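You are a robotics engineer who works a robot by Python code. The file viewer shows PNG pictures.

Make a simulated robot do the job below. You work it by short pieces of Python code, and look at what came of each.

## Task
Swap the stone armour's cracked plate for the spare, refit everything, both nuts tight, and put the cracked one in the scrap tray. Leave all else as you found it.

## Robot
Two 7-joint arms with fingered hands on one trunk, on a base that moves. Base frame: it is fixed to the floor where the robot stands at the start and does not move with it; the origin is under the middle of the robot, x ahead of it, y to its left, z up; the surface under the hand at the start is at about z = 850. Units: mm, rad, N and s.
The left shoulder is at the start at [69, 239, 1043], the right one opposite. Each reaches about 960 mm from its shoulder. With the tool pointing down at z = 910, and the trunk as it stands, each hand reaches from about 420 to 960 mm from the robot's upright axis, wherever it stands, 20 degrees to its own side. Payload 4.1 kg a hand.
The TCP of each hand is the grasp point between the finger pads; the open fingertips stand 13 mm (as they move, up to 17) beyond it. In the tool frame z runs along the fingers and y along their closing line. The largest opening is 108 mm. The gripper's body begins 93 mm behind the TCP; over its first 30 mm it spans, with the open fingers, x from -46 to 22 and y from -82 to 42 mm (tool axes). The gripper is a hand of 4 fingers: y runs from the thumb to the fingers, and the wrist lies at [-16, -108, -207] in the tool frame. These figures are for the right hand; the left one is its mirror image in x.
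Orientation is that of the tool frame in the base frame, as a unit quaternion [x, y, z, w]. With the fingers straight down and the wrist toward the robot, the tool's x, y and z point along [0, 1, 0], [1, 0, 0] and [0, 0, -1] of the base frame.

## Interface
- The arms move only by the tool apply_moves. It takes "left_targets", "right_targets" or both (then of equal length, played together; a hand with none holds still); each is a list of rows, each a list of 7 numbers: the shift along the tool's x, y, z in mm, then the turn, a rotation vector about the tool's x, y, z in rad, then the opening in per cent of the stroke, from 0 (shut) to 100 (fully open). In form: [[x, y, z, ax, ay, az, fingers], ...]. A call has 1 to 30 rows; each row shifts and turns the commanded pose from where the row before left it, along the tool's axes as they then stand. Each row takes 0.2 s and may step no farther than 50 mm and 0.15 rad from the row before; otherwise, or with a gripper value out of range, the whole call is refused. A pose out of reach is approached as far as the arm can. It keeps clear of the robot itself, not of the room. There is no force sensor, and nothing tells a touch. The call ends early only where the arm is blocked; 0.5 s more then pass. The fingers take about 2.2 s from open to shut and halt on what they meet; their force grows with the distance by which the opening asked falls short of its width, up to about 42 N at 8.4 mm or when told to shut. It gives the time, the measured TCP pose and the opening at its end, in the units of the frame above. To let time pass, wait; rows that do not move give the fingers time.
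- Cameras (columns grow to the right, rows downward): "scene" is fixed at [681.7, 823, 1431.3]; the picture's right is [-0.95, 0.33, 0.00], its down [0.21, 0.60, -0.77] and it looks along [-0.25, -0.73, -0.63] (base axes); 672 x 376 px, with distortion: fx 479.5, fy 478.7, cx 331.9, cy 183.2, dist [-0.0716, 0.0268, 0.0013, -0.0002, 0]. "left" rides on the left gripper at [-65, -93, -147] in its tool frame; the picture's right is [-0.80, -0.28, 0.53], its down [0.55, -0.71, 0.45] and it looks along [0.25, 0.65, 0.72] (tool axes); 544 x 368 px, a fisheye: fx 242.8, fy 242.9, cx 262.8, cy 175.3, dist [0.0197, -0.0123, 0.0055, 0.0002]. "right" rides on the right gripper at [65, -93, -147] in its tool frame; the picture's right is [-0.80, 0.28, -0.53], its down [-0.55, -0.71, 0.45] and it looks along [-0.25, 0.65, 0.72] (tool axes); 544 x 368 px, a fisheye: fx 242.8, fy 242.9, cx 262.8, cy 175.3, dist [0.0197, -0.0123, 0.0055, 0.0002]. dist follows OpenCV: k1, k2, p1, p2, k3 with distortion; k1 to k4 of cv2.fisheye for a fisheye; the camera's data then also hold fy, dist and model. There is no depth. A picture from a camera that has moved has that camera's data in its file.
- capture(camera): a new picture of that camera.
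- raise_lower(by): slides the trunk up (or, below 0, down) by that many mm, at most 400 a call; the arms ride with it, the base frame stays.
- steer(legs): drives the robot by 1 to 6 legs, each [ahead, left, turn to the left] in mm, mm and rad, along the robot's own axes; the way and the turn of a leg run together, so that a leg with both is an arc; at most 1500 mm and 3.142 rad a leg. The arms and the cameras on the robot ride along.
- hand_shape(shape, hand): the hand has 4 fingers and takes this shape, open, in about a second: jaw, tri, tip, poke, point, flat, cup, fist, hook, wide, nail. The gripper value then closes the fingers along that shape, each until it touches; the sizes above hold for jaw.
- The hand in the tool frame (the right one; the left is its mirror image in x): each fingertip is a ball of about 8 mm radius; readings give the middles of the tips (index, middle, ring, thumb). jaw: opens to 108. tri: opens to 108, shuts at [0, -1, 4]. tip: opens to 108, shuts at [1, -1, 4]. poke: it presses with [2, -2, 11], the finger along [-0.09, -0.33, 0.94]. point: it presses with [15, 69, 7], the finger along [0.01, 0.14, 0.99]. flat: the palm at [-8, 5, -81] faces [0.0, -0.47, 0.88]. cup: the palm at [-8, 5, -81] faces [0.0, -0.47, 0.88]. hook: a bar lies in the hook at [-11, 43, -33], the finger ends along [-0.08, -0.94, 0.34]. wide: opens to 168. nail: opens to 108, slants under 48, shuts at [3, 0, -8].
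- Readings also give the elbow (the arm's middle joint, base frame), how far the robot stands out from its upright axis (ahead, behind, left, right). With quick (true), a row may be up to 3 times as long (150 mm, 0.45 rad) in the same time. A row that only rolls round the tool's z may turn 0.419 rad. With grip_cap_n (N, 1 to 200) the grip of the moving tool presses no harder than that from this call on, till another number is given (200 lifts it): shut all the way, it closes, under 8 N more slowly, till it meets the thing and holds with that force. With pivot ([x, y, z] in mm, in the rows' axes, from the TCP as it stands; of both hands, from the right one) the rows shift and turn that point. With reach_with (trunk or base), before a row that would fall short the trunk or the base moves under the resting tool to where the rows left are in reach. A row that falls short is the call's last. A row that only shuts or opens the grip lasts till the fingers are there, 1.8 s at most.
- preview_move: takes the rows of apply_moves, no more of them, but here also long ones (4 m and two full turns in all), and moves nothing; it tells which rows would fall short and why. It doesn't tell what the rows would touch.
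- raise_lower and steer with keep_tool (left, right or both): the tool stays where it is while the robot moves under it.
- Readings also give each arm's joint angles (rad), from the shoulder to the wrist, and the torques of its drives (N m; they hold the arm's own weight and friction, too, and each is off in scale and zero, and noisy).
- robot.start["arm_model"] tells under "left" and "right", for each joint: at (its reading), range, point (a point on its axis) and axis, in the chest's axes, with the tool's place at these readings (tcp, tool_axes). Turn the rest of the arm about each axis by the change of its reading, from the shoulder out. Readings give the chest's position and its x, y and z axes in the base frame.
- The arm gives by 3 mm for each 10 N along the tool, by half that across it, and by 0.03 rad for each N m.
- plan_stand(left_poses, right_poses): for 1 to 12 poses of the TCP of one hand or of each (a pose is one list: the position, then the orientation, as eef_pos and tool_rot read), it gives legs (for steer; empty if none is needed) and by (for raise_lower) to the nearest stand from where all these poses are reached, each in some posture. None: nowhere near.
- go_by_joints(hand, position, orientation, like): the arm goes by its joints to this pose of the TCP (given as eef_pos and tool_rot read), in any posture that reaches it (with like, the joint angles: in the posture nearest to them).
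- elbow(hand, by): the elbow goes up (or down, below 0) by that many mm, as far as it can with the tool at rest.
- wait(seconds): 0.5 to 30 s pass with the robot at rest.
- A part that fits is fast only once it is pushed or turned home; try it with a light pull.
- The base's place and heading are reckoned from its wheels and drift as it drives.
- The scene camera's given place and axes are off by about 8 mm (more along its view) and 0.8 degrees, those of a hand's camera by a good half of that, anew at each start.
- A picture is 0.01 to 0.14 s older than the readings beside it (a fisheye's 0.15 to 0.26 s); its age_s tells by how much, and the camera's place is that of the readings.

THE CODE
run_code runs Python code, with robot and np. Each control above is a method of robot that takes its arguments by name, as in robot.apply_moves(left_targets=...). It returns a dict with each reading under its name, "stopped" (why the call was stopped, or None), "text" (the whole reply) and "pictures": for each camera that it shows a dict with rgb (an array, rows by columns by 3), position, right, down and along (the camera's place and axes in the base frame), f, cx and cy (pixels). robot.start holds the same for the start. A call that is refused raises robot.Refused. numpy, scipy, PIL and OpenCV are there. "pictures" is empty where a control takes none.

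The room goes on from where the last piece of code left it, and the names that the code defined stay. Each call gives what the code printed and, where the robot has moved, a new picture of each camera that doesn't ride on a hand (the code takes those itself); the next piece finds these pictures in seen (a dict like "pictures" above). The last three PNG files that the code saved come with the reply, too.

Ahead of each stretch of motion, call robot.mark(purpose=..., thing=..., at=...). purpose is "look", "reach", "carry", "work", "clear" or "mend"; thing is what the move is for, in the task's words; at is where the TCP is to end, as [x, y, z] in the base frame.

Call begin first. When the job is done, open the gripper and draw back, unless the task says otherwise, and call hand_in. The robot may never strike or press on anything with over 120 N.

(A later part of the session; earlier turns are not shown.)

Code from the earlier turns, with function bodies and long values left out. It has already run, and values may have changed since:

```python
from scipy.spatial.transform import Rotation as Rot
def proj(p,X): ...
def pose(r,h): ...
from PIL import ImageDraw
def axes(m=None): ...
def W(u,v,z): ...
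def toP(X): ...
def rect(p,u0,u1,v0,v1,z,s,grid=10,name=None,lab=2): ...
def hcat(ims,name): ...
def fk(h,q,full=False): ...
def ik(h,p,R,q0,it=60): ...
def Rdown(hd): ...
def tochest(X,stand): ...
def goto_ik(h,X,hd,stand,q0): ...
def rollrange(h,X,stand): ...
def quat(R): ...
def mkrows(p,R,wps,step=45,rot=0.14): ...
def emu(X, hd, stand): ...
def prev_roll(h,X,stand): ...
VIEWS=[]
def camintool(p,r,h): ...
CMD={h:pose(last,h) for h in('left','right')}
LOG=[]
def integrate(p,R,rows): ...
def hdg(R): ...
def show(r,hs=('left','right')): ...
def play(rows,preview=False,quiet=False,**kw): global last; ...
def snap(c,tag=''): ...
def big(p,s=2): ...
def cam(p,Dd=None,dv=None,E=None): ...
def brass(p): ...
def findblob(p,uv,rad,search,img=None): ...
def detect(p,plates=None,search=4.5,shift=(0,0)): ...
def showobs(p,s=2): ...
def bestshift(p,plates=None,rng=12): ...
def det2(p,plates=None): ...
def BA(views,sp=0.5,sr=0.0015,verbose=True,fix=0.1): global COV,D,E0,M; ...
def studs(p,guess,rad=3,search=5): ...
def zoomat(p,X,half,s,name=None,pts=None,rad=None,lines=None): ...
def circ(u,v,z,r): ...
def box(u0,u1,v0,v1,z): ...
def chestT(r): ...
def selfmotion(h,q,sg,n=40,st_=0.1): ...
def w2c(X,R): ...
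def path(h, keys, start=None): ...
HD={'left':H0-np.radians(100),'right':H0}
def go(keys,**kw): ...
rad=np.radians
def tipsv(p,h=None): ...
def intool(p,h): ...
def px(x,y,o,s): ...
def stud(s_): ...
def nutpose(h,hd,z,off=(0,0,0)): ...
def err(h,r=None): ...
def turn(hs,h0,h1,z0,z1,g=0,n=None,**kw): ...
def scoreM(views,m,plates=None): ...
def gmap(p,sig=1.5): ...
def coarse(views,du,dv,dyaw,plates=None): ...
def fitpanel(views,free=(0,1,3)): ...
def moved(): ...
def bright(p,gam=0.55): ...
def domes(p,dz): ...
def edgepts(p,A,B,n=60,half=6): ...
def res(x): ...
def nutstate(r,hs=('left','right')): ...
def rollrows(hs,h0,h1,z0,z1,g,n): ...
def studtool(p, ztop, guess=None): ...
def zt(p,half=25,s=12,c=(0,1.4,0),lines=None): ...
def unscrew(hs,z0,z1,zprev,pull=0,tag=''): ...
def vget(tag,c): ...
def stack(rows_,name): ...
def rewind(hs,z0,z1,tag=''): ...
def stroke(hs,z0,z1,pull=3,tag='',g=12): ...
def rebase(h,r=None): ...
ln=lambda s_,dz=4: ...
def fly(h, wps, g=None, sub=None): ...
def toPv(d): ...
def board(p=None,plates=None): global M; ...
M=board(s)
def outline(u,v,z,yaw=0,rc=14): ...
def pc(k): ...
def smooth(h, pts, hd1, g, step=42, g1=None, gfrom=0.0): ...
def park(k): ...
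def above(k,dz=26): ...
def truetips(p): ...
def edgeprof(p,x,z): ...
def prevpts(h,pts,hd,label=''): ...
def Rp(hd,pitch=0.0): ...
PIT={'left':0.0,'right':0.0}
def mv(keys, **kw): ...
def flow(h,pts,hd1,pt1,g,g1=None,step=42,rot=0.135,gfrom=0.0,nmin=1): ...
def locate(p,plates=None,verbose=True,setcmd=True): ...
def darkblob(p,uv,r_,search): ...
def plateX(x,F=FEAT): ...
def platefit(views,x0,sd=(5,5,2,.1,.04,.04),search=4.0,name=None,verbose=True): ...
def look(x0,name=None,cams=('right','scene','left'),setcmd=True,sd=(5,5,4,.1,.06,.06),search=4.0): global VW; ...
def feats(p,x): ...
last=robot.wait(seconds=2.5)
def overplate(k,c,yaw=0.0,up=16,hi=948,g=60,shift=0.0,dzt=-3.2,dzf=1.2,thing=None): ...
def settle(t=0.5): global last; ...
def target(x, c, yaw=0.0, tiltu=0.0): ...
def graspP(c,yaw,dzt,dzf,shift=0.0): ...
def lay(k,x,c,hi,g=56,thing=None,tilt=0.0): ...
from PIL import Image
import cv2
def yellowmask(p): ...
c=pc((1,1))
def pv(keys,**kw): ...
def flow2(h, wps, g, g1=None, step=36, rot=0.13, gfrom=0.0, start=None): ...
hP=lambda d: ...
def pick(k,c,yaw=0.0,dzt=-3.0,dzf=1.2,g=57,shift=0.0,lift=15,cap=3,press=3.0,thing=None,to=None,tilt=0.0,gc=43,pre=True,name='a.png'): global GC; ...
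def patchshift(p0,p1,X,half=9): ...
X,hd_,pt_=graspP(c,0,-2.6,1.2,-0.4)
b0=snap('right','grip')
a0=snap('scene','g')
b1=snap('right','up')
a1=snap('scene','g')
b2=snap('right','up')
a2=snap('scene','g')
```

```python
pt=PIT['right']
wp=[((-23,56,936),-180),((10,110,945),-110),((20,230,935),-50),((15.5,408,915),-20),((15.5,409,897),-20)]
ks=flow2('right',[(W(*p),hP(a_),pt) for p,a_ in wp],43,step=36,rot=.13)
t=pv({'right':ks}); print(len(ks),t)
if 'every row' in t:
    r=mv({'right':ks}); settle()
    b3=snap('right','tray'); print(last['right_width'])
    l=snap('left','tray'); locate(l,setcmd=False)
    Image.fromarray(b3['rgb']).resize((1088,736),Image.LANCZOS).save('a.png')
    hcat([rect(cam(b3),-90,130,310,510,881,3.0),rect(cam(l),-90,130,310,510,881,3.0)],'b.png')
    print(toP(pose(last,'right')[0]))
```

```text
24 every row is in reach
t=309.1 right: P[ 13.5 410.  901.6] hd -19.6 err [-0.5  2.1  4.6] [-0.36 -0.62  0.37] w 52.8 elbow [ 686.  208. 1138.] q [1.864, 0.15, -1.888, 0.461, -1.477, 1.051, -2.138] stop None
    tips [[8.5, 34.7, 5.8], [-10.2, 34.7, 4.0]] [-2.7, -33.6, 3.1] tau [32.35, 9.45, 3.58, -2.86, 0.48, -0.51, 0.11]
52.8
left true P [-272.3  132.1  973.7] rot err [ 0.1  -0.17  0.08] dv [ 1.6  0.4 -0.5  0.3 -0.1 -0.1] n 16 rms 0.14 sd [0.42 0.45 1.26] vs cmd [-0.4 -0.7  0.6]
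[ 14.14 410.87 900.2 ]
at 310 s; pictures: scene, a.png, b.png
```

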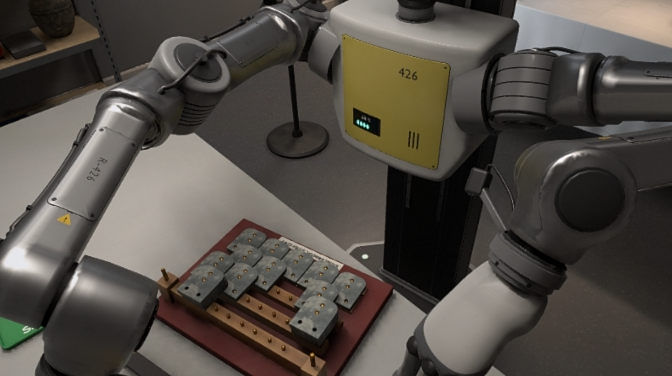

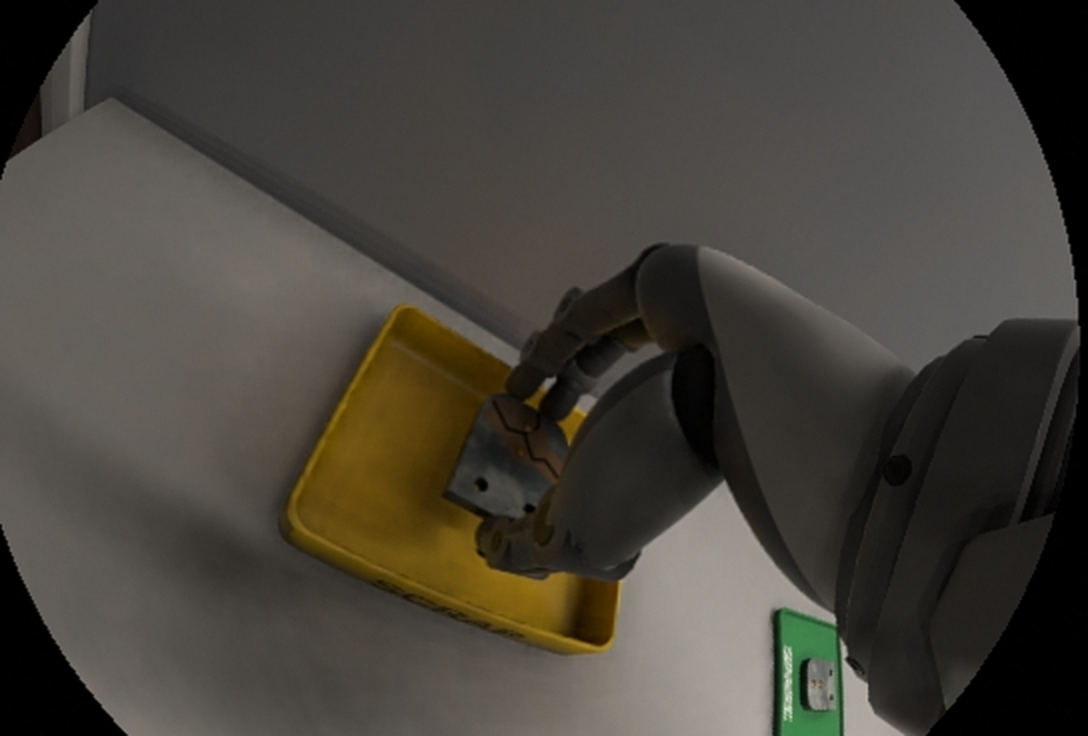

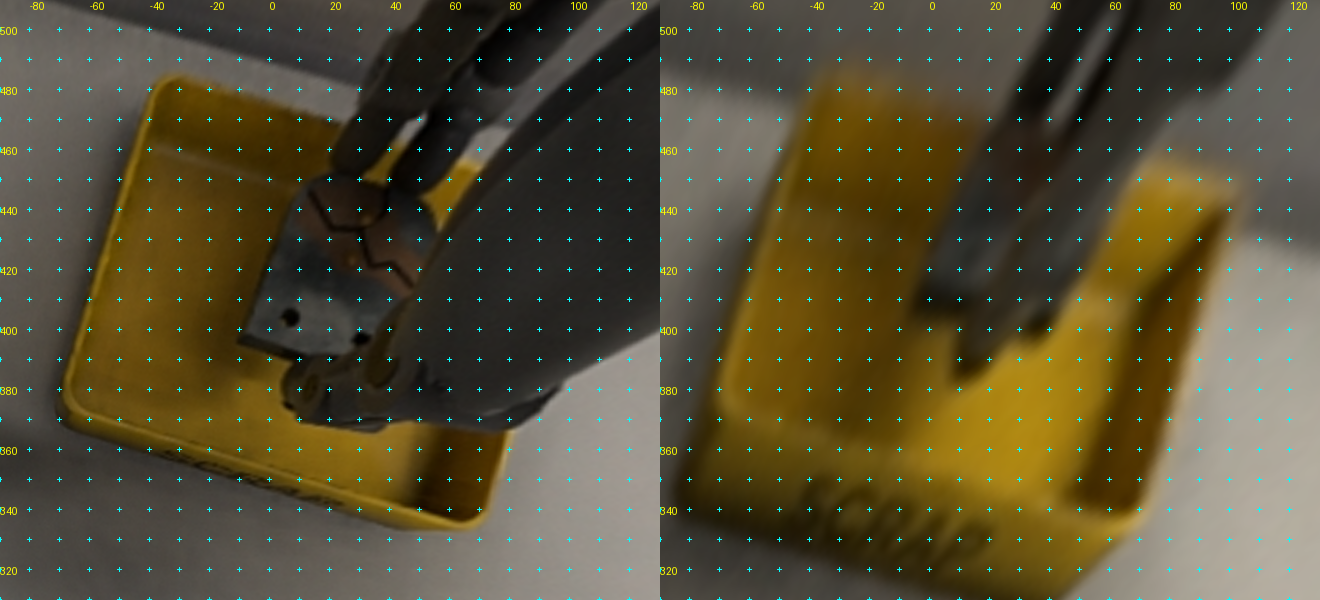

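```python
t0=CMD['right'][0]; U,V=axes()
X=t0+0.8*U-1.8*V+[0,0,-31]
r=mv({'right':[(X+[0,0,8],HD['right'],PIT['right'],43,2),(X,HD['right'],PIT['right'],43,2)]})
robot.mark(purpose='clear',thing='cracked plate',at=(X+[0,0,45]).tolist())
r=play({'right':[[0,0,0,0,0,0,55]]})
b=snap('right','tray2'); l=snap('left','tray2')
hcat([zoomat(bright(b,.55),W(15,410,860),100,4),zoomat(bright(l,.55),W(15,410,860),50,8)],'a.png')
a=snap('scene','spare')
rect(cam(a),240,400,190,350,860,5,name='b.png')
```

```text
t=310.9 right: P[ 14.4 408.6 869.6] hd -19.7 err [-0.1  2.4  3.6] [-0.17 -0.75  0.28] w 52.8 elbow [ 688.  208. 1123.] q [1.831, 0.143, -1.906, 0.487, -1.501, 1.014, -2.091] stop None
    tips [[8.5, 34.7, 5.8], [-10.2, 34.7, 4.0]] [-2.7, -33.6, 3.1] tau [32.78, 10.11, 3.74, -2.93, 0.35, -0.41, 0.02]
t=312.7 right: P[ 15.6 408.7 869.4] hd -19.7 err [0.8 1.5 3.4] [-0.17 -0.75  0.28] w 59.6 elbow [ 689.  207. 1127.] q [1.834, 0.148, -1.908, 0.499, -1.503, 1.014, -2.082] stop None
    tips [[9.9, 36.2, 4.9], [-10.1, 38.2, 3.6]] [-3.9, -37.5, 3.0] tau [31.95, 9.65, 3.58, -2.72, 0.46, -0.27, 0.03]
at 313 s; pictures: scene, a.png, b.png
```

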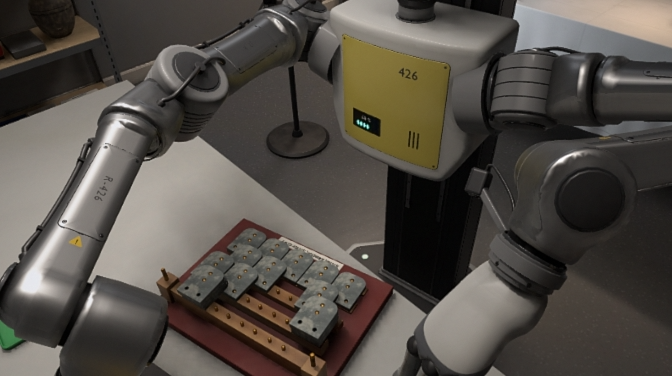

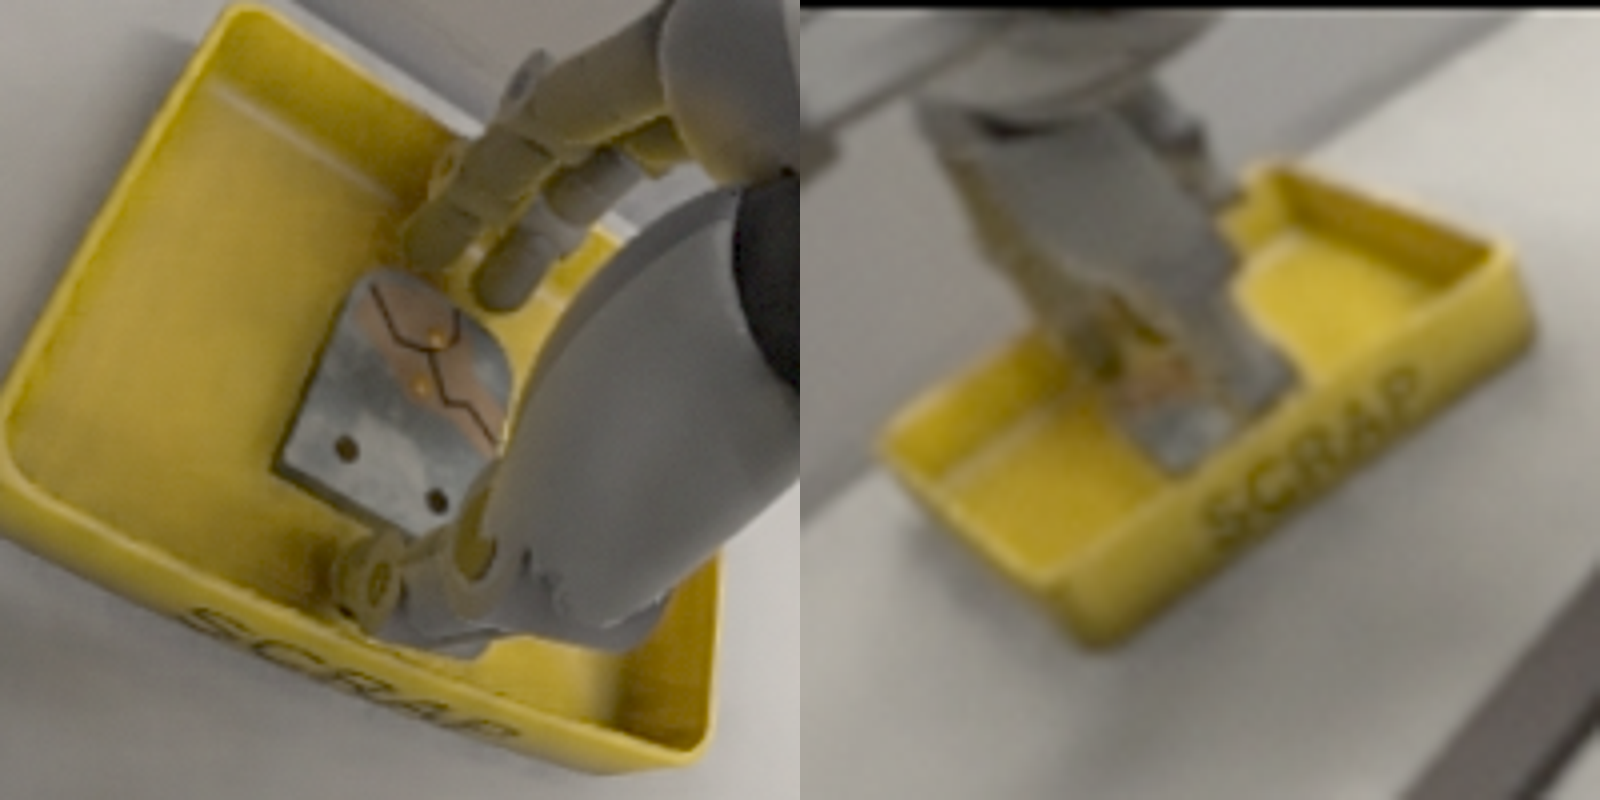

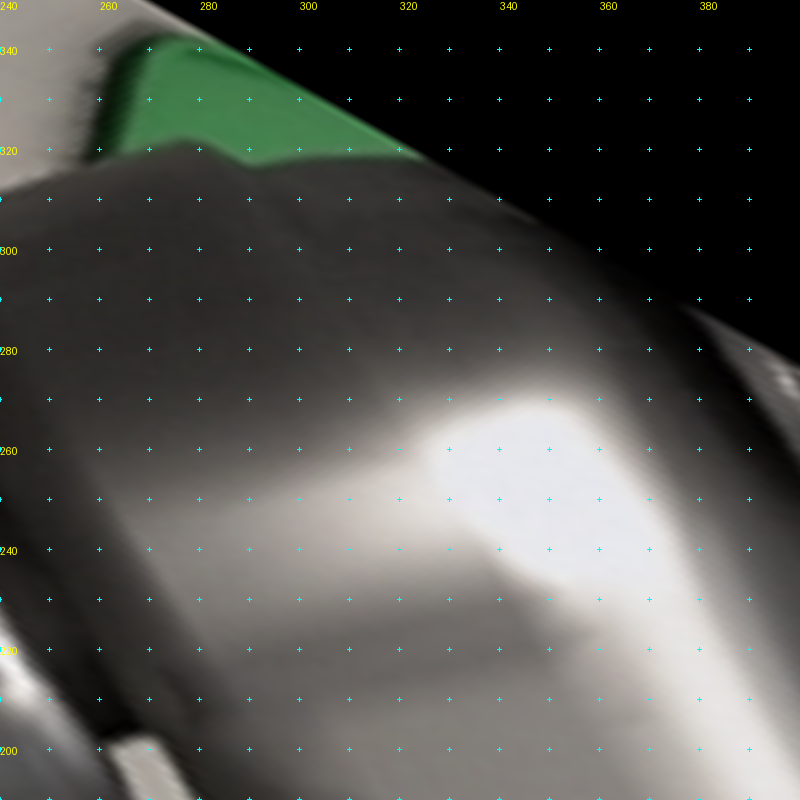

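```python
hcat([rect(cam(a2),240,400,190,350,860,4),rect(cam(b3),240,400,190,350,860,4)],'a.png')
xs=None
for du,dv in [(0,0),(3,0),(-3,0),(0,3),(0,-3)]:
    xs=platefit([a2,b3],[320+du,268+dv,860,rad(-104),0,0],sd=(8,8,3,.2,.005,.005),search=5,name='b.png')
    if xs is not None: break
```

```text
plate [ 316.41  270.23  863.74 -105.35   -0.11    0.01] sd [0.81 0.18 0.57 0.46 0.29 0.28] [('s', 0), ('s', 1), ('s', 2), ('s', 3), ('r', 0), ('r', 1), ('r', 2), ('r', 3)] rms 0.32
at 313 s; pictures: a.png, b.png
```

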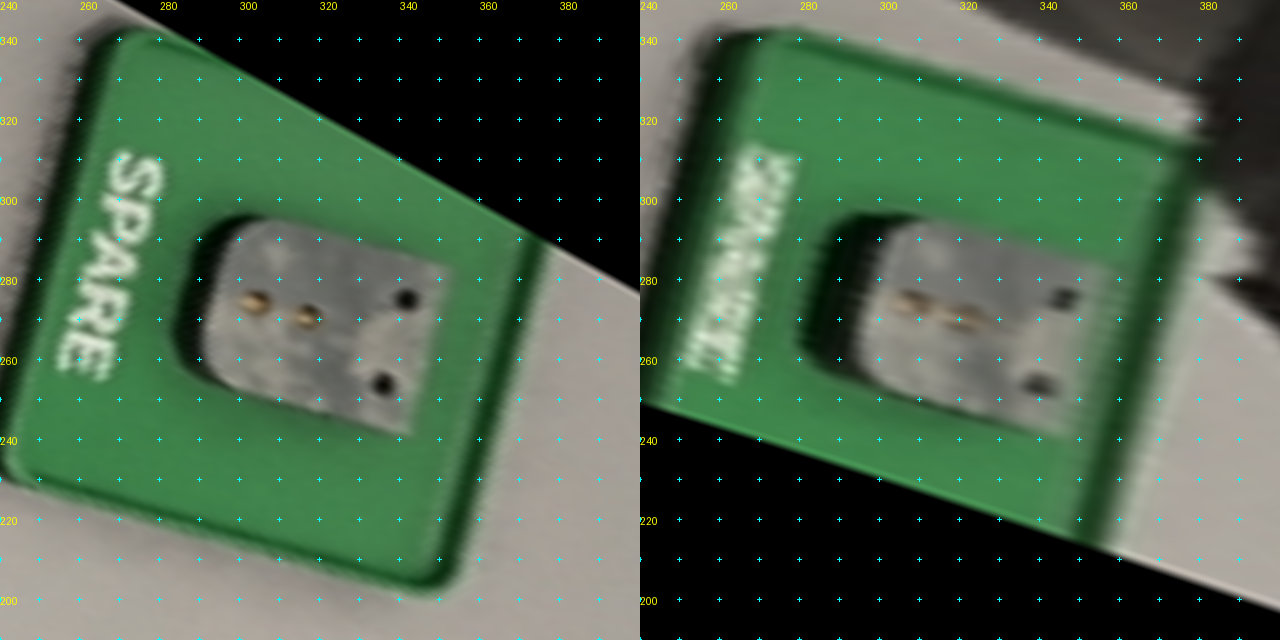

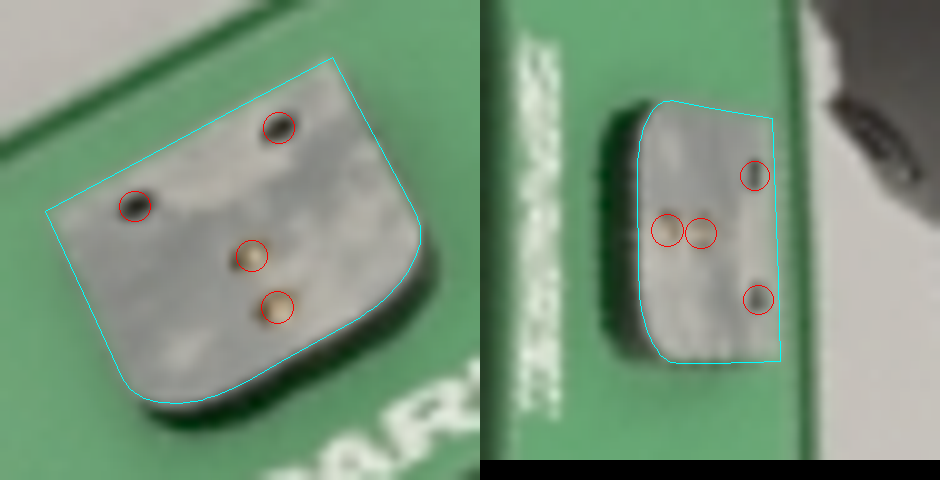

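```python
t0=toP(CMD['right'][0])
def pvw(wp,label):
    ks=flow2('right',[(W(*p),hP(a_),0.0) for p,a_ in wp],57,step=90,rot=.28)
    print(label,len(ks),pv({'right':ks[:30]}))
up=((t0[0],t0[1],920),-20)
pvw([up,((318,270,920),-105),((318,270,866),-105)],'fwd')
pvw([up,((318,270,920),-105),((318,270,866),-105),((318,270,930),-105),((100,120,950),-40),((-23,55,945),0),((-23,55,893),0)],'fwd+carry')
pvw([up,((318,270,920),-15),((318,270,866),-15)],'side')
pvw([up,((150,200,950),-100),((150,120,950),-200),((318,270,920),-285),((318,270,866),-285)],'rev')
```

```text
fwd 7 every row is in reach
fwd+carry 15 every row is in reach
side 6 every row is in reach
rev 18 every row is in reach
at 313 s; pictures: scene
```

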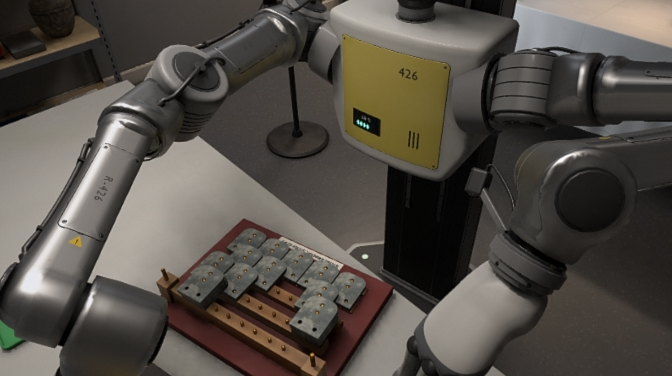

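```python
def graspF(c,yaw,dzt,dzf,shift=0.0):
    hd=M[3]+yaw; pt=np.arcsin((dzt-dzf-1.2)/69.5); R=Rp(hd,pt)
    mid=W(c[0],c[1],c[2]+(dzt+dzf)/2)+Rdown(hd)[:,1]*shift
    return mid-R@np.array([0.3,0,3.6]),hd,pt
cs=np.array([318,269.8,861.5]); ys=rad(-105.3)
X,hd_,pt_=graspF(cs,ys,2.0,1.0)
robot.mark(purpose='reach',thing='spare plate',at=X.tolist())
t0=CMD['right'][0]
ks=flow2('right',[(t0+[0,0,52],HD['right'],PIT['right']),(W(170,315,920),hP(-62),-.03),(X+[0,0,42],hd_,pt_),(X+[0,0,17],hd_,pt_)],55,60,step=46,rot=.14,gfrom=.3)
t=pv({'right':ks}); print(len(ks),t)
if 'every row' in t:
    r=mv({'right':ks}); settle()
    b=snap('right','spare'); a=snap('scene','spare')
    xs=platefit([b],[*cs,ys,0,0],sd=(8,8,4,.2,.01,.01),search=6,name='a.png')
    xs2=platefit([b,a],[*cs,ys,0,0],sd=(8,8,4,.2,.01,.01),search=6,name='b.png')
    Image.fromarray(b['rgb']).resize((1088,736),Image.LANCZOS).save('c.png')
    print(toP(pose(last,'right')[0]),toP(CMD['right'][0]))
```

```text
13 every row is in reach
t=315.8 right: P[316.7 270.7 889.7] hd -105.2 err [0.2 1.7 6.1] [-0.04 -0.68  0.14] w 64.0 elbow [ 773.   66. 1200.] q [1.909, 0.599, -2.168, 0.895, -1.283, 1.646, -0.962] stop None
    tips [[10.3, 39.0, 4.9], [-10.5, 40.1, 4.4]] [-5.2, -40.5, 2.7] tau [31.42, 5.88, 4.31, -2.92, 0.29, 0.68, 0.05]
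plate [ 319.17  270.15  861.4  -105.13   -0.05    0.01] sd [0.54 0.62 1.25 0.36 0.52 0.52] [('r', 0), ('r', 1), ('r', 2), ('r', 3)] rms 0.04
plate [ 319.57  269.68  860.48 -105.11    0.16   -0.05] sd [0.32 0.34 0.69 0.36 0.49 0.52] [('r', 0), ('r', 1), ('r', 2), ('r', 3), ('s', 3)] rms 0.08
[316.89 270.61 889.8 ] [317.91 269.51 883.6 ]
at 316 s; pictures: scene, a.png, b.png, c.png
```

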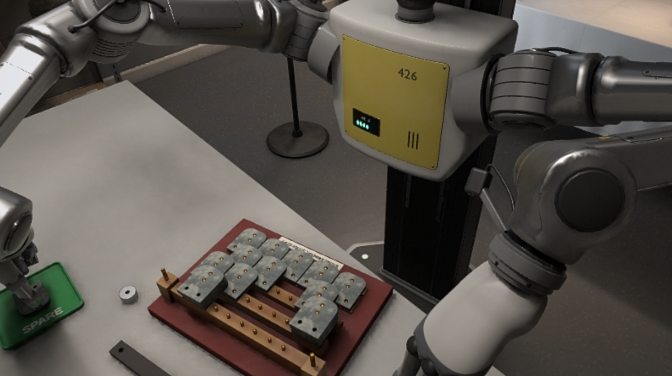

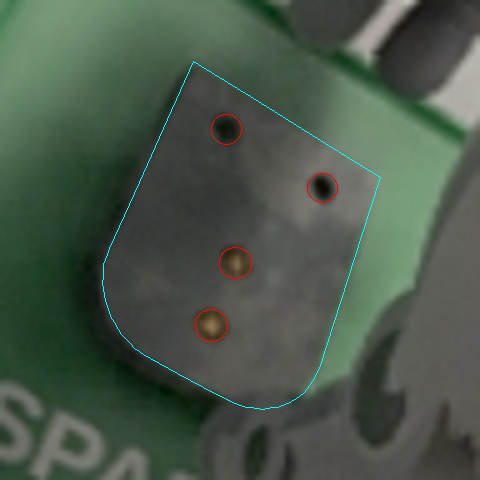

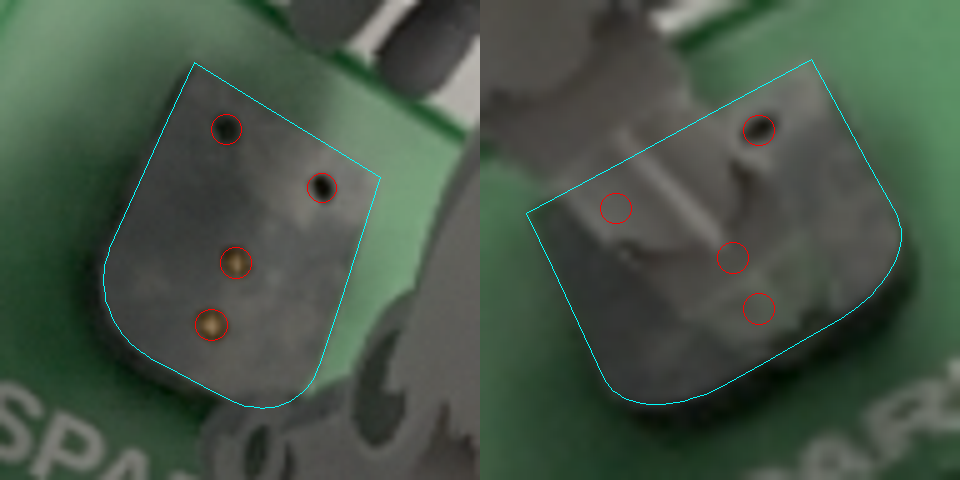

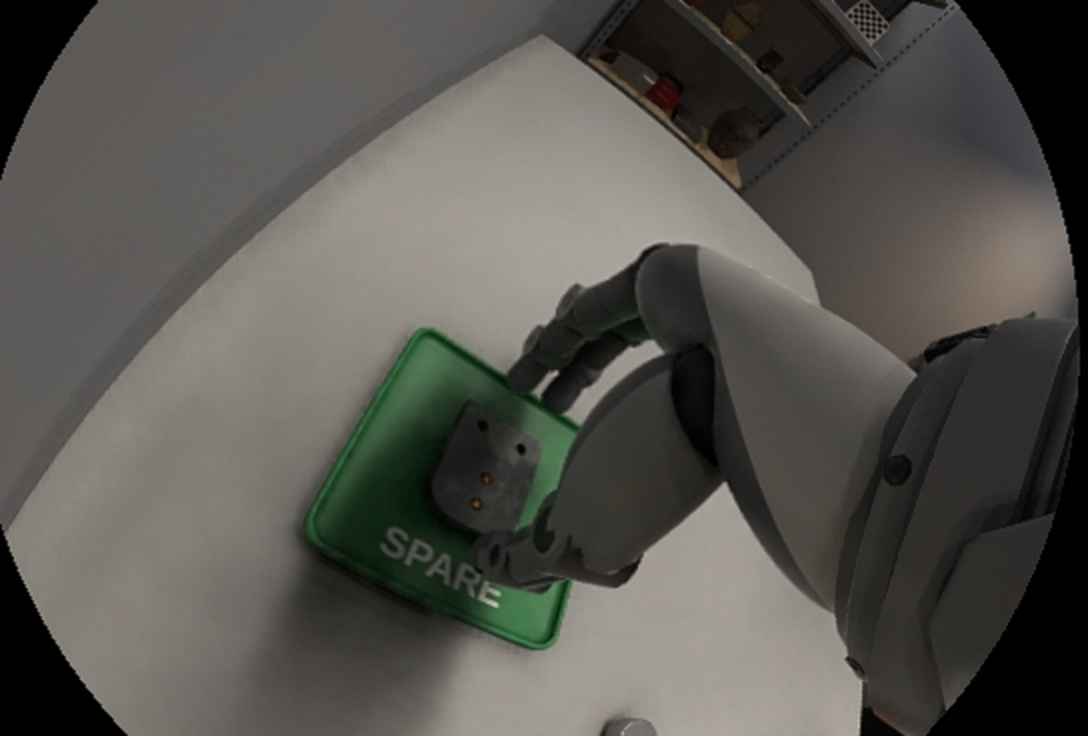

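```python
CMD['right']=pose(last,'right')
cs=np.array([319.3,270.0,861.0]); ys=rad(-105.1)
X,hd_,pt_=graspF(cs,ys,1.6,1.0)
r=mv({'right':[(X+[0,0,6],hd_,pt_,57,2),(X-[0,0,1.2],hd_,pt_,57,2)]})
r=play({'right':[[0,0,0,0,0,0,43]]},grip_cap_n=4); settle()
b0=snap('right','grip'); x0=platefit([b0],[*cs,ys,0,0],sd=(8,8,1,.2,.01,.01),search=6)
def tipson(p,x):
    U,V=axes(); t,R=p.get('tool') or pose(p['rd'],'right'); T=np.array([t+R@np.array(q) for q in np.array(p['rd']['right_fingertips'])[[0,1,3]]])
    Rq=np.c_[U,V,[0,0,1]]@Rot.from_euler('xyz',[x[4],x[5],x[3]]).as_matrix(); return ((T-W(*x[:3]))@Rq).round(1).tolist()
print(tipson(b0,x0),last['right_width'])
robot.mark(purpose='carry',thing='spare plate',at=W(-23,55,893).tolist())
r=mv({'right':[(X+[0,0,4],hd_,pt_,43,3)]}); settle()
b1=snap('right','up')
def slips(b0,b1,x0):
    return [round(patchshift(b0,b1,q,6)[1],2) for q in plateX(x0)]
print(slips(b0,b1,x0),last['right_width'])
hcat([zoomat(bright(p,.55),W(*cs),66,5) for p in (b0,b1)],'a.png')
```

```text
t=317.2 right: P[319.  270.6 867.3] hd -105.0 err [0.5 0.7 2.6] [ 0.07 -0.23  0.05] w 61.5 elbow [ 777.   69. 1188.] q [1.873, 0.588, -2.168, 0.888, -1.29, 1.625, -0.956] stop None
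    tips [[9.6, 37.3, 5.0], [-9.4, 37.2, 4.7]] [-3.8, -38.4, 3.0] tau [27.81, 5.67, 4.11, -0.85, 0.6, 0.6, -0.09]
t=317.9 right: P[318.8 270.2 867.4] hd -105.0 err [0.1 0.6 2.7] [ 0.07 -0.23  0.05] w 53.7 elbow [ 777.   69. 1188.] q [1.873, 0.588, -2.166, 0.888, -1.288, 1.625, -0.956] stop None
    tips [[9.6, 34.0, 4.7], [-10.1, 33.9, 4.4]] [-4.2, -37.1, 2.9] tau [28.41, 5.5, 3.26, -1.79, 0.56, 0.36, 0.0]
plate [ 318.61  271.41  861.8  -106.04    0.08    0.25] sd [0.42 0.51 0.91 0.34 0.47 0.54] [('r', 0), ('r', 1), ('r', 2), ('r', 3)] rms 0.13
[[-9.6, 34.2, 1.8], [9.8, 34.9, 1.9], [3.4, -35.5, 2.7]] 53.6
t=319.5 right: P[318.8 269.3 869.4] hd -105.0 err [-0.6  0.  -0.5] [-0.06 -0.14  0.05] w 52.0 elbow [ 776.   66. 1186.] q [1.878, 0.592, -2.166, 0.892, -1.288, 1.63, -0.958] stop None
    tips [[9.4, 33.5, 4.5], [-8.8, 33.5, 3.5]] [-2.8, -35.6, 2.4] tau [31.63, 6.09, 4.72, -3.08, 0.4, 0.66, 0.03]
[-2.24, -1.73, -0.48, 0.0] 51.1
at 320 s; pictures: scene, a.png
```

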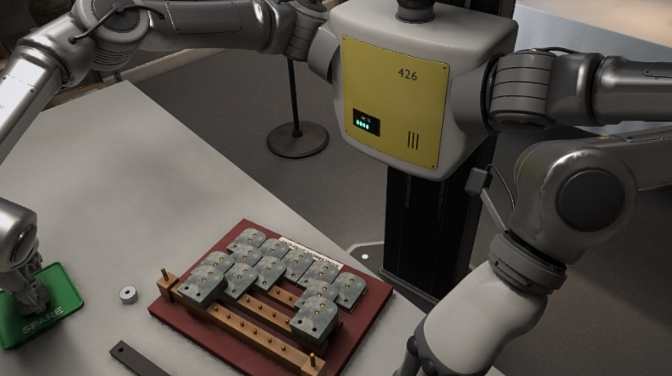

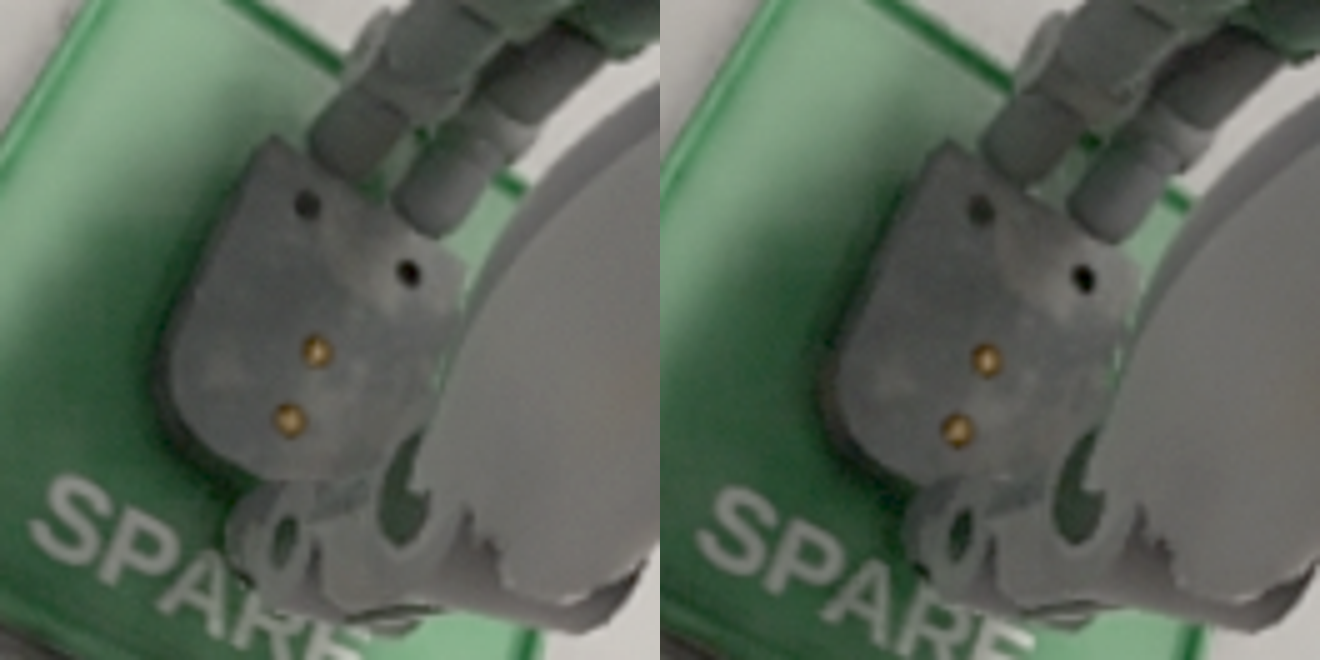

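```python
for i in (153,154,155,156,157,158,159,160,161,162):
    p=VIEWS[i]; print(i,p['cam'],p['tag'],p['rd'].get('right_shape'),p['rd']['right_width'],p['rd']['right_fingertips'],p['rd']['time'])
print([ (r['time'],r['right_shape'],r['right_width'],r['right_fingertips']) for r in LOG if r.get('right_shape')=='nail'])
ims=[]
for i in (155,156):
    p=VIEWS[i]; t,R=pose(p['rd'],'right'); ims.append(zoomat(bright(p,.55),t+[0,0,20],60,6))
hcat(ims,'a.png')
ims=[]
for i in (153,157):
    p=VIEWS[i]; t,R=pose(p['rd'],'right'); ims.append(zoomat(bright(p,.55),t+[0,0,10],90,4))
hcat(ims,'b.png')
```

```text
153 right above tri 66.7 [[9.5, 40.2, 4.5], [-9.5, 41.1, 3.9], [-26.6, -7.6, -60.0], [-4.1, -41.5, 3.1]] 211.2
154 scene x tri 66.7 [[9.5, 40.2, 4.5], [-9.5, 41.1, 3.9], [-26.6, -7.6, -60.0], [-4.1, -41.5, 3.1]] 211.2
155 left drop tri 66.7 [[9.5, 40.2, 4.5], [-9.5, 41.1, 3.9], [-26.6, -7.6, -60.0], [-4.1, -41.5, 3.1]] 211.2
156 left nail56 nail 63.0 [[-0.2, 36.2, -0.7], [-9.3, -4.3, -52.4], [-26.6, -7.6, -60.0], [-2.3, -36.1, -1.9]] 213.8
157 right nail56 nail 63.0 [[-0.2, 36.2, -0.7], [-9.3, -4.3, -52.4], [-26.6, -7.6, -60.0], [-2.3, -36.1, -1.9]] 213.8
158 scene nail56 nail 63.0 [[-0.2, 36.2, -0.7], [-9.3, -4.3, -52.4], [-26.6, -7.6, -60.0], [-2.3, -36.1, -1.9]] 213.8
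159 right d0 tri 68.0 [[9.1, 42.0, 4.1], [-9.2, 41.6, 4.5], [-27.3, -8.5, -58.5], [-4.1, -41.6, 2.2]] 217.8
160 scene d0 tri 68.0 [[9.1, 42.0, 4.1], [-9.2, 41.6, 4.5], [-27.3, -8.5, -58.5], [-4.1, -41.6, 2.2]] 217.8
161 left d0 tri 68.0 [[9.1, 42.0, 4.1], [-9.2, 41.6, 4.5], [-27.3, -8.5, -58.5], [-4.1, -41.6, 2.2]] 217.8
162 right look tri 52.4 [[9.7, 34.5, 4.2], [-8.8, 33.2, 3.8], [-27.8, -7.1, -65.4], [-2.2, -34.3, 2.9]] 220.2
[(213.8, 'nail', 63.0, [[-0.2, 36.2, -0.7], [-9.3, -4.3, -52.4], [-26.6, -7.6, -60.0], [-2.3, -36.1, -1.9]])]
at 320 s; pictures: a.png, b.png
```

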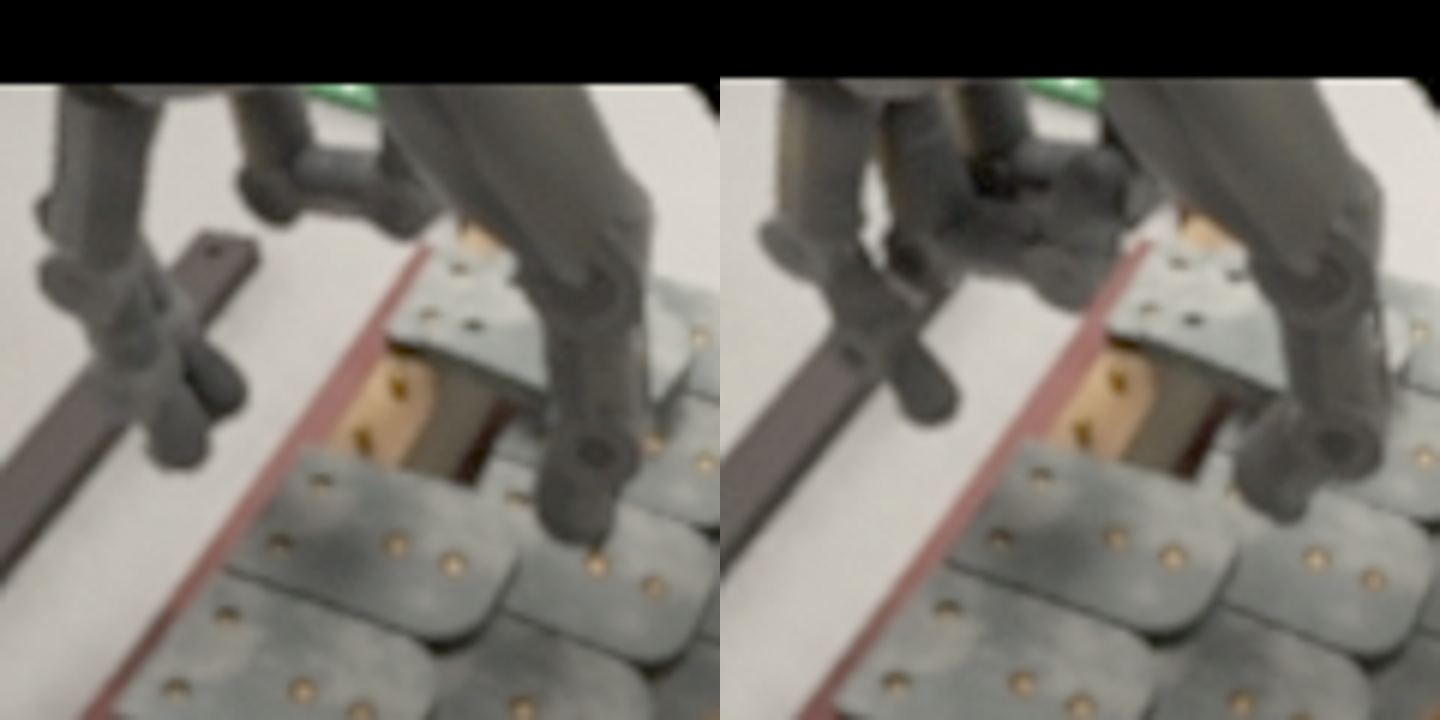

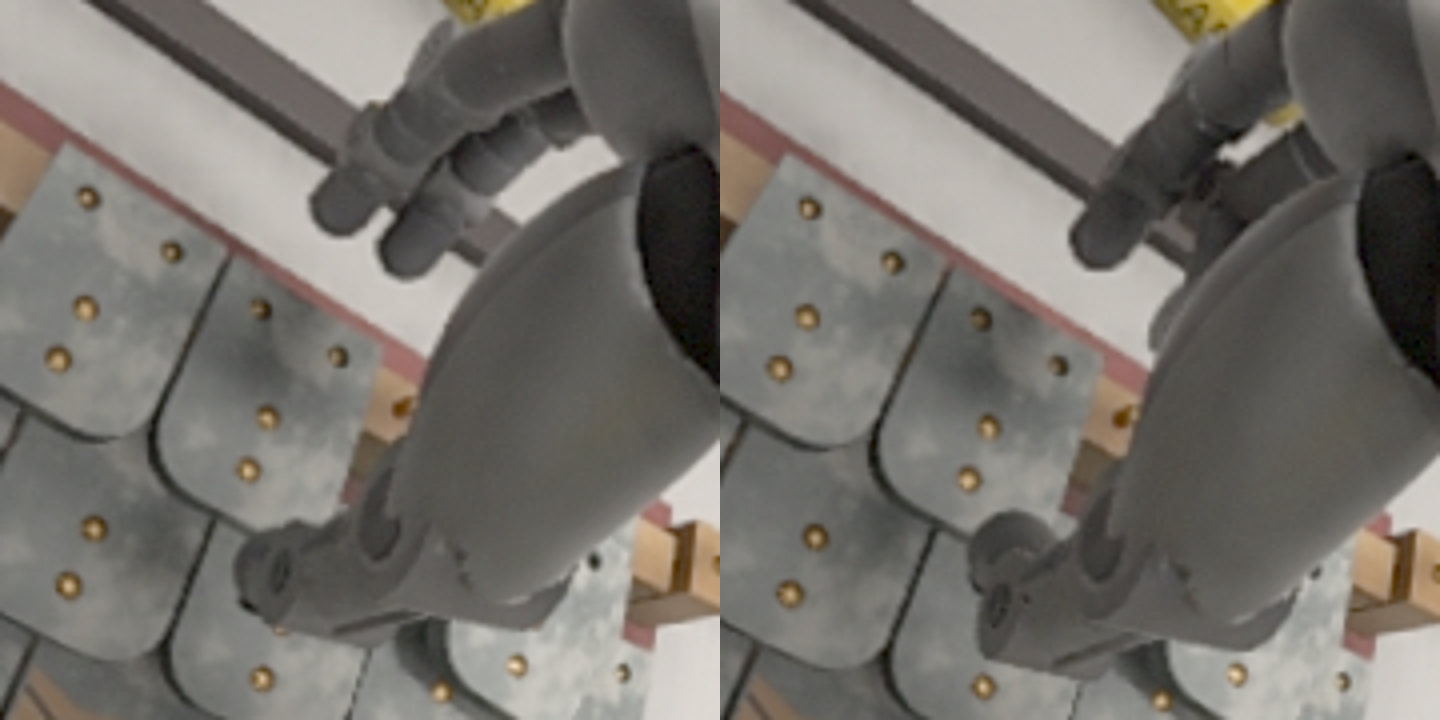

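```python
bh=[p for p in VIEWS if p['tag']=='spare' and p['cam']=='right'][-1]
def rectL(p,x,y0,y1,x0_,x1_,z,s):
    # rectified view in the plate's own axes (y along the plate, rear = +y)
    U,V=axes(); ex=np.cos(x[3])*U+np.sin(x[3])*V; ey=-np.sin(x[3])*U+np.cos(x[3])*V
    xs_=x0_+(np.arange(int((x1_-x0_)*s))+.5)/s; ys_=y1-(np.arange(int((y1-y0)*s))+.5)/s
    XX,YY=np.meshgrid(xs_,ys_); P_=W(x[0],x[1],z)+XX.reshape(-1,1)*ex+YY.reshape(-1,1)*ey
    uv=proj(cam(p),P_).astype(np.float32); im=Image.fromarray(cv2.remap(bright(p,.6)['rgb'],uv[:,0].reshape(XX.shape),uv[:,1].reshape(XX.shape),cv2.INTER_CUBIC)); d=ImageDraw.Draw(im)
    for y in range(int(np.ceil(y0/5)*5),int(y1),5):
        d.line([0,(y1-y)*s,10,(y1-y)*s],fill=(0,255,255)); d.text((12,(y1-y)*s-5),str(y),fill=(255,255,0)); d.line([(-25-x0_)*s,(y1-y)*s,(-25-x0_)*s+6,(y1-y)*s],fill=(0,255,255))
    return im
xs=np.r_[cs,ys,0,0]
hcat([rectL(p,xs,10,70,-45,20,z,8) for p,z in ((bh,857),(a2,857),(b3,857))],'a.png')
print([ (j['range']) for j in robot.start['arm_model']['right']['joints']] if 'joints' in robot.start['arm_model']['right'] else robot.start['arm_model']['right'])
def pvw(wp,label,step=60,rot=.2):
    ks=flow2('right',[(W(*p),hP(a_),0.0) for p,a_ in wp],57,step=step,rot=rot)
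    print(label,len(ks),pv({'right':ks[:30]})[:200])
for mid in [(345,263),(320,230),(320,200),(320,170),(300,170)]:
    pvw([((345,263,895),-105),((*mid,905),-195),((345,263,895),-285),((345,263,866),-285)],str(mid))
```

```text
{'at': [1.85022, 0.51417, -1.09205, 1.59488, -1.88757, 1.7174, -1.72351], 'range': [[-1.15192, 2.96706], [-0.40143, 2.56563], [-2.56563, 2.56563], [0.03491, 2.51327], [-2.86234, 2.86234], [-2.00713, 2.00713], [-3.00197, 3.00197]], 'point': [[66.6, -168.1, 0.1], [87.4, -233.6, 26.5], [195.2, -247.8, 63.7], [448.3, -250.4, 157.1], [481.2, -150.3, 189.8], [436.9, 79.0, 198.1], [470.3, 79.2, 154.4]], 'axis': [[-0.001, -0.956, 0.2933], [0.2788, -0.2819, -0.9181], [0.9382, -0.1242, 0.323], [-0.3419, -0.188, 0.9207], [0.031, 0.977, 0.211], [-0.786, 0.1543, -0.5987], [0.6063, 0.003, -0.7953]], 'slides': [False, False, False, False, False, False, False], 'tcp': [546.3, 96.0, -8.2], 'tool_axes': [[-0.0001, 1.0, 0.0037], [1.0, 0.0001, 0.0056], [0.0056, 0.0037, -1.0]]}
(345, 263) 17 right hand would fall short: row 5, 6, 7, 8, 9, 10, 11, 12, 13, 14, 15 (row 5: joint 3, 6 at its end (1 is at the shoulder); short by 3.0 mm and 0.122 rad; another posture of the arm reaches the last 
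(320, 230) 17 right hand would fall short: row 6, 7, 8, 9, 10 (row 6: joint 3, 6 at its end (1 is at the shoulder); short by 1.0 mm and 0.105 rad; another posture of the arm reaches the last pose; with reach_with t
(320, 200) 17 every row is in reach
(320, 170) 17 every row is in reach
(300, 170) 17 every row is in reach
at 320 s; pictures: scene, a.png
```

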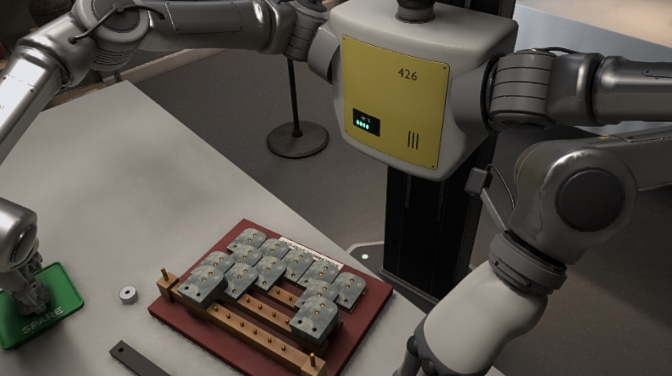

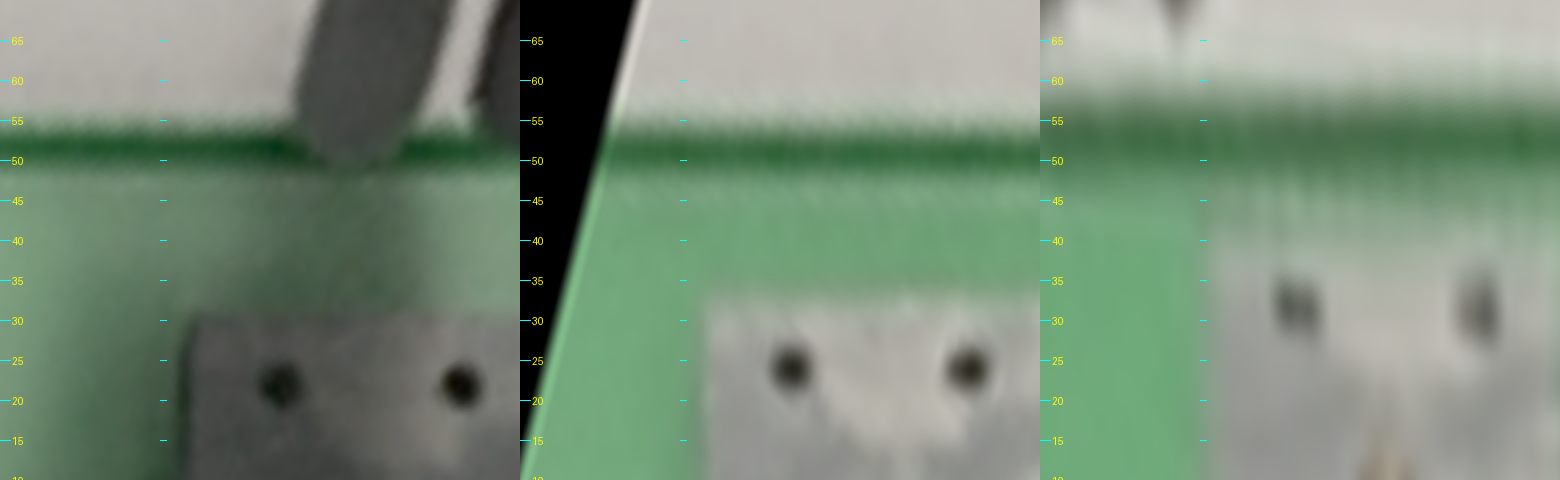

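```python
U,V=axes(); ey=-np.sin(ys)*U+np.cos(ys)*V
Xs,hds,pts=graspF(cs,ys,2.0+0.8,1.0+8.0)
robot.mark(purpose='mend',thing='spare plate',at=(Xs+30*ey).tolist())
print(toP(Xs),toP(CMD['right'][0]),pts)
r=mv({'right':[(Xs,hds,pts,43,3)]}); settle()
b1=snap('right','tip'); a=snap('scene','tip')
x1=platefit([b1],[*(cs+[0,0,3]),ys,0.11,0],sd=(4,4,2,.1,.05,.01),search=6,name='b.png')
print(tipson(b1,x1),last['right_width'],toP(pose(last,'right')[0]))
hcat([zoomat(bright(b1,.55),W(*cs),80,5),zoomat(bright(a,.55),W(*cs),40,10)],'a.png')
```

```text
[318.85 269.81 870.48] [319.19 269.72 869.9 ] -0.10667703564771853
t=321.1 right: P[319.8 270.3 872. ] hd -105.2 err [ 1.  -0.5  1.5] [ 0.22  0.17 -0.15] w 50.6 elbow [ 769.   87. 1183.] q [1.88, 0.534, -2.197, 0.846, -1.318, 1.681, -0.963] stop None
    tips [[9.4, 33.4, 5.4], [-8.7, 32.3, 4.2]] [-2.8, -33.9, 3.3] tau [28.44, 6.45, 3.2, -2.59, 0.27, 0.43, -0.02]
plate [ 318.89  271.15  865.11 -105.42    8.29    0.22] sd [0.72 0.79 1.28 0.46 0.99 0.53] [('r', 0), ('r', 1), ('r', 2), ('r', 3)] rms 0.08
[[-8.5, 34.1, 0.4], [9.1, 34.3, 0.8], [3.4, -31.8, 4.5]] 50.8 [319.98 270.28 871.7 ]
at 322 s; pictures: scene, b.png, a.png
```

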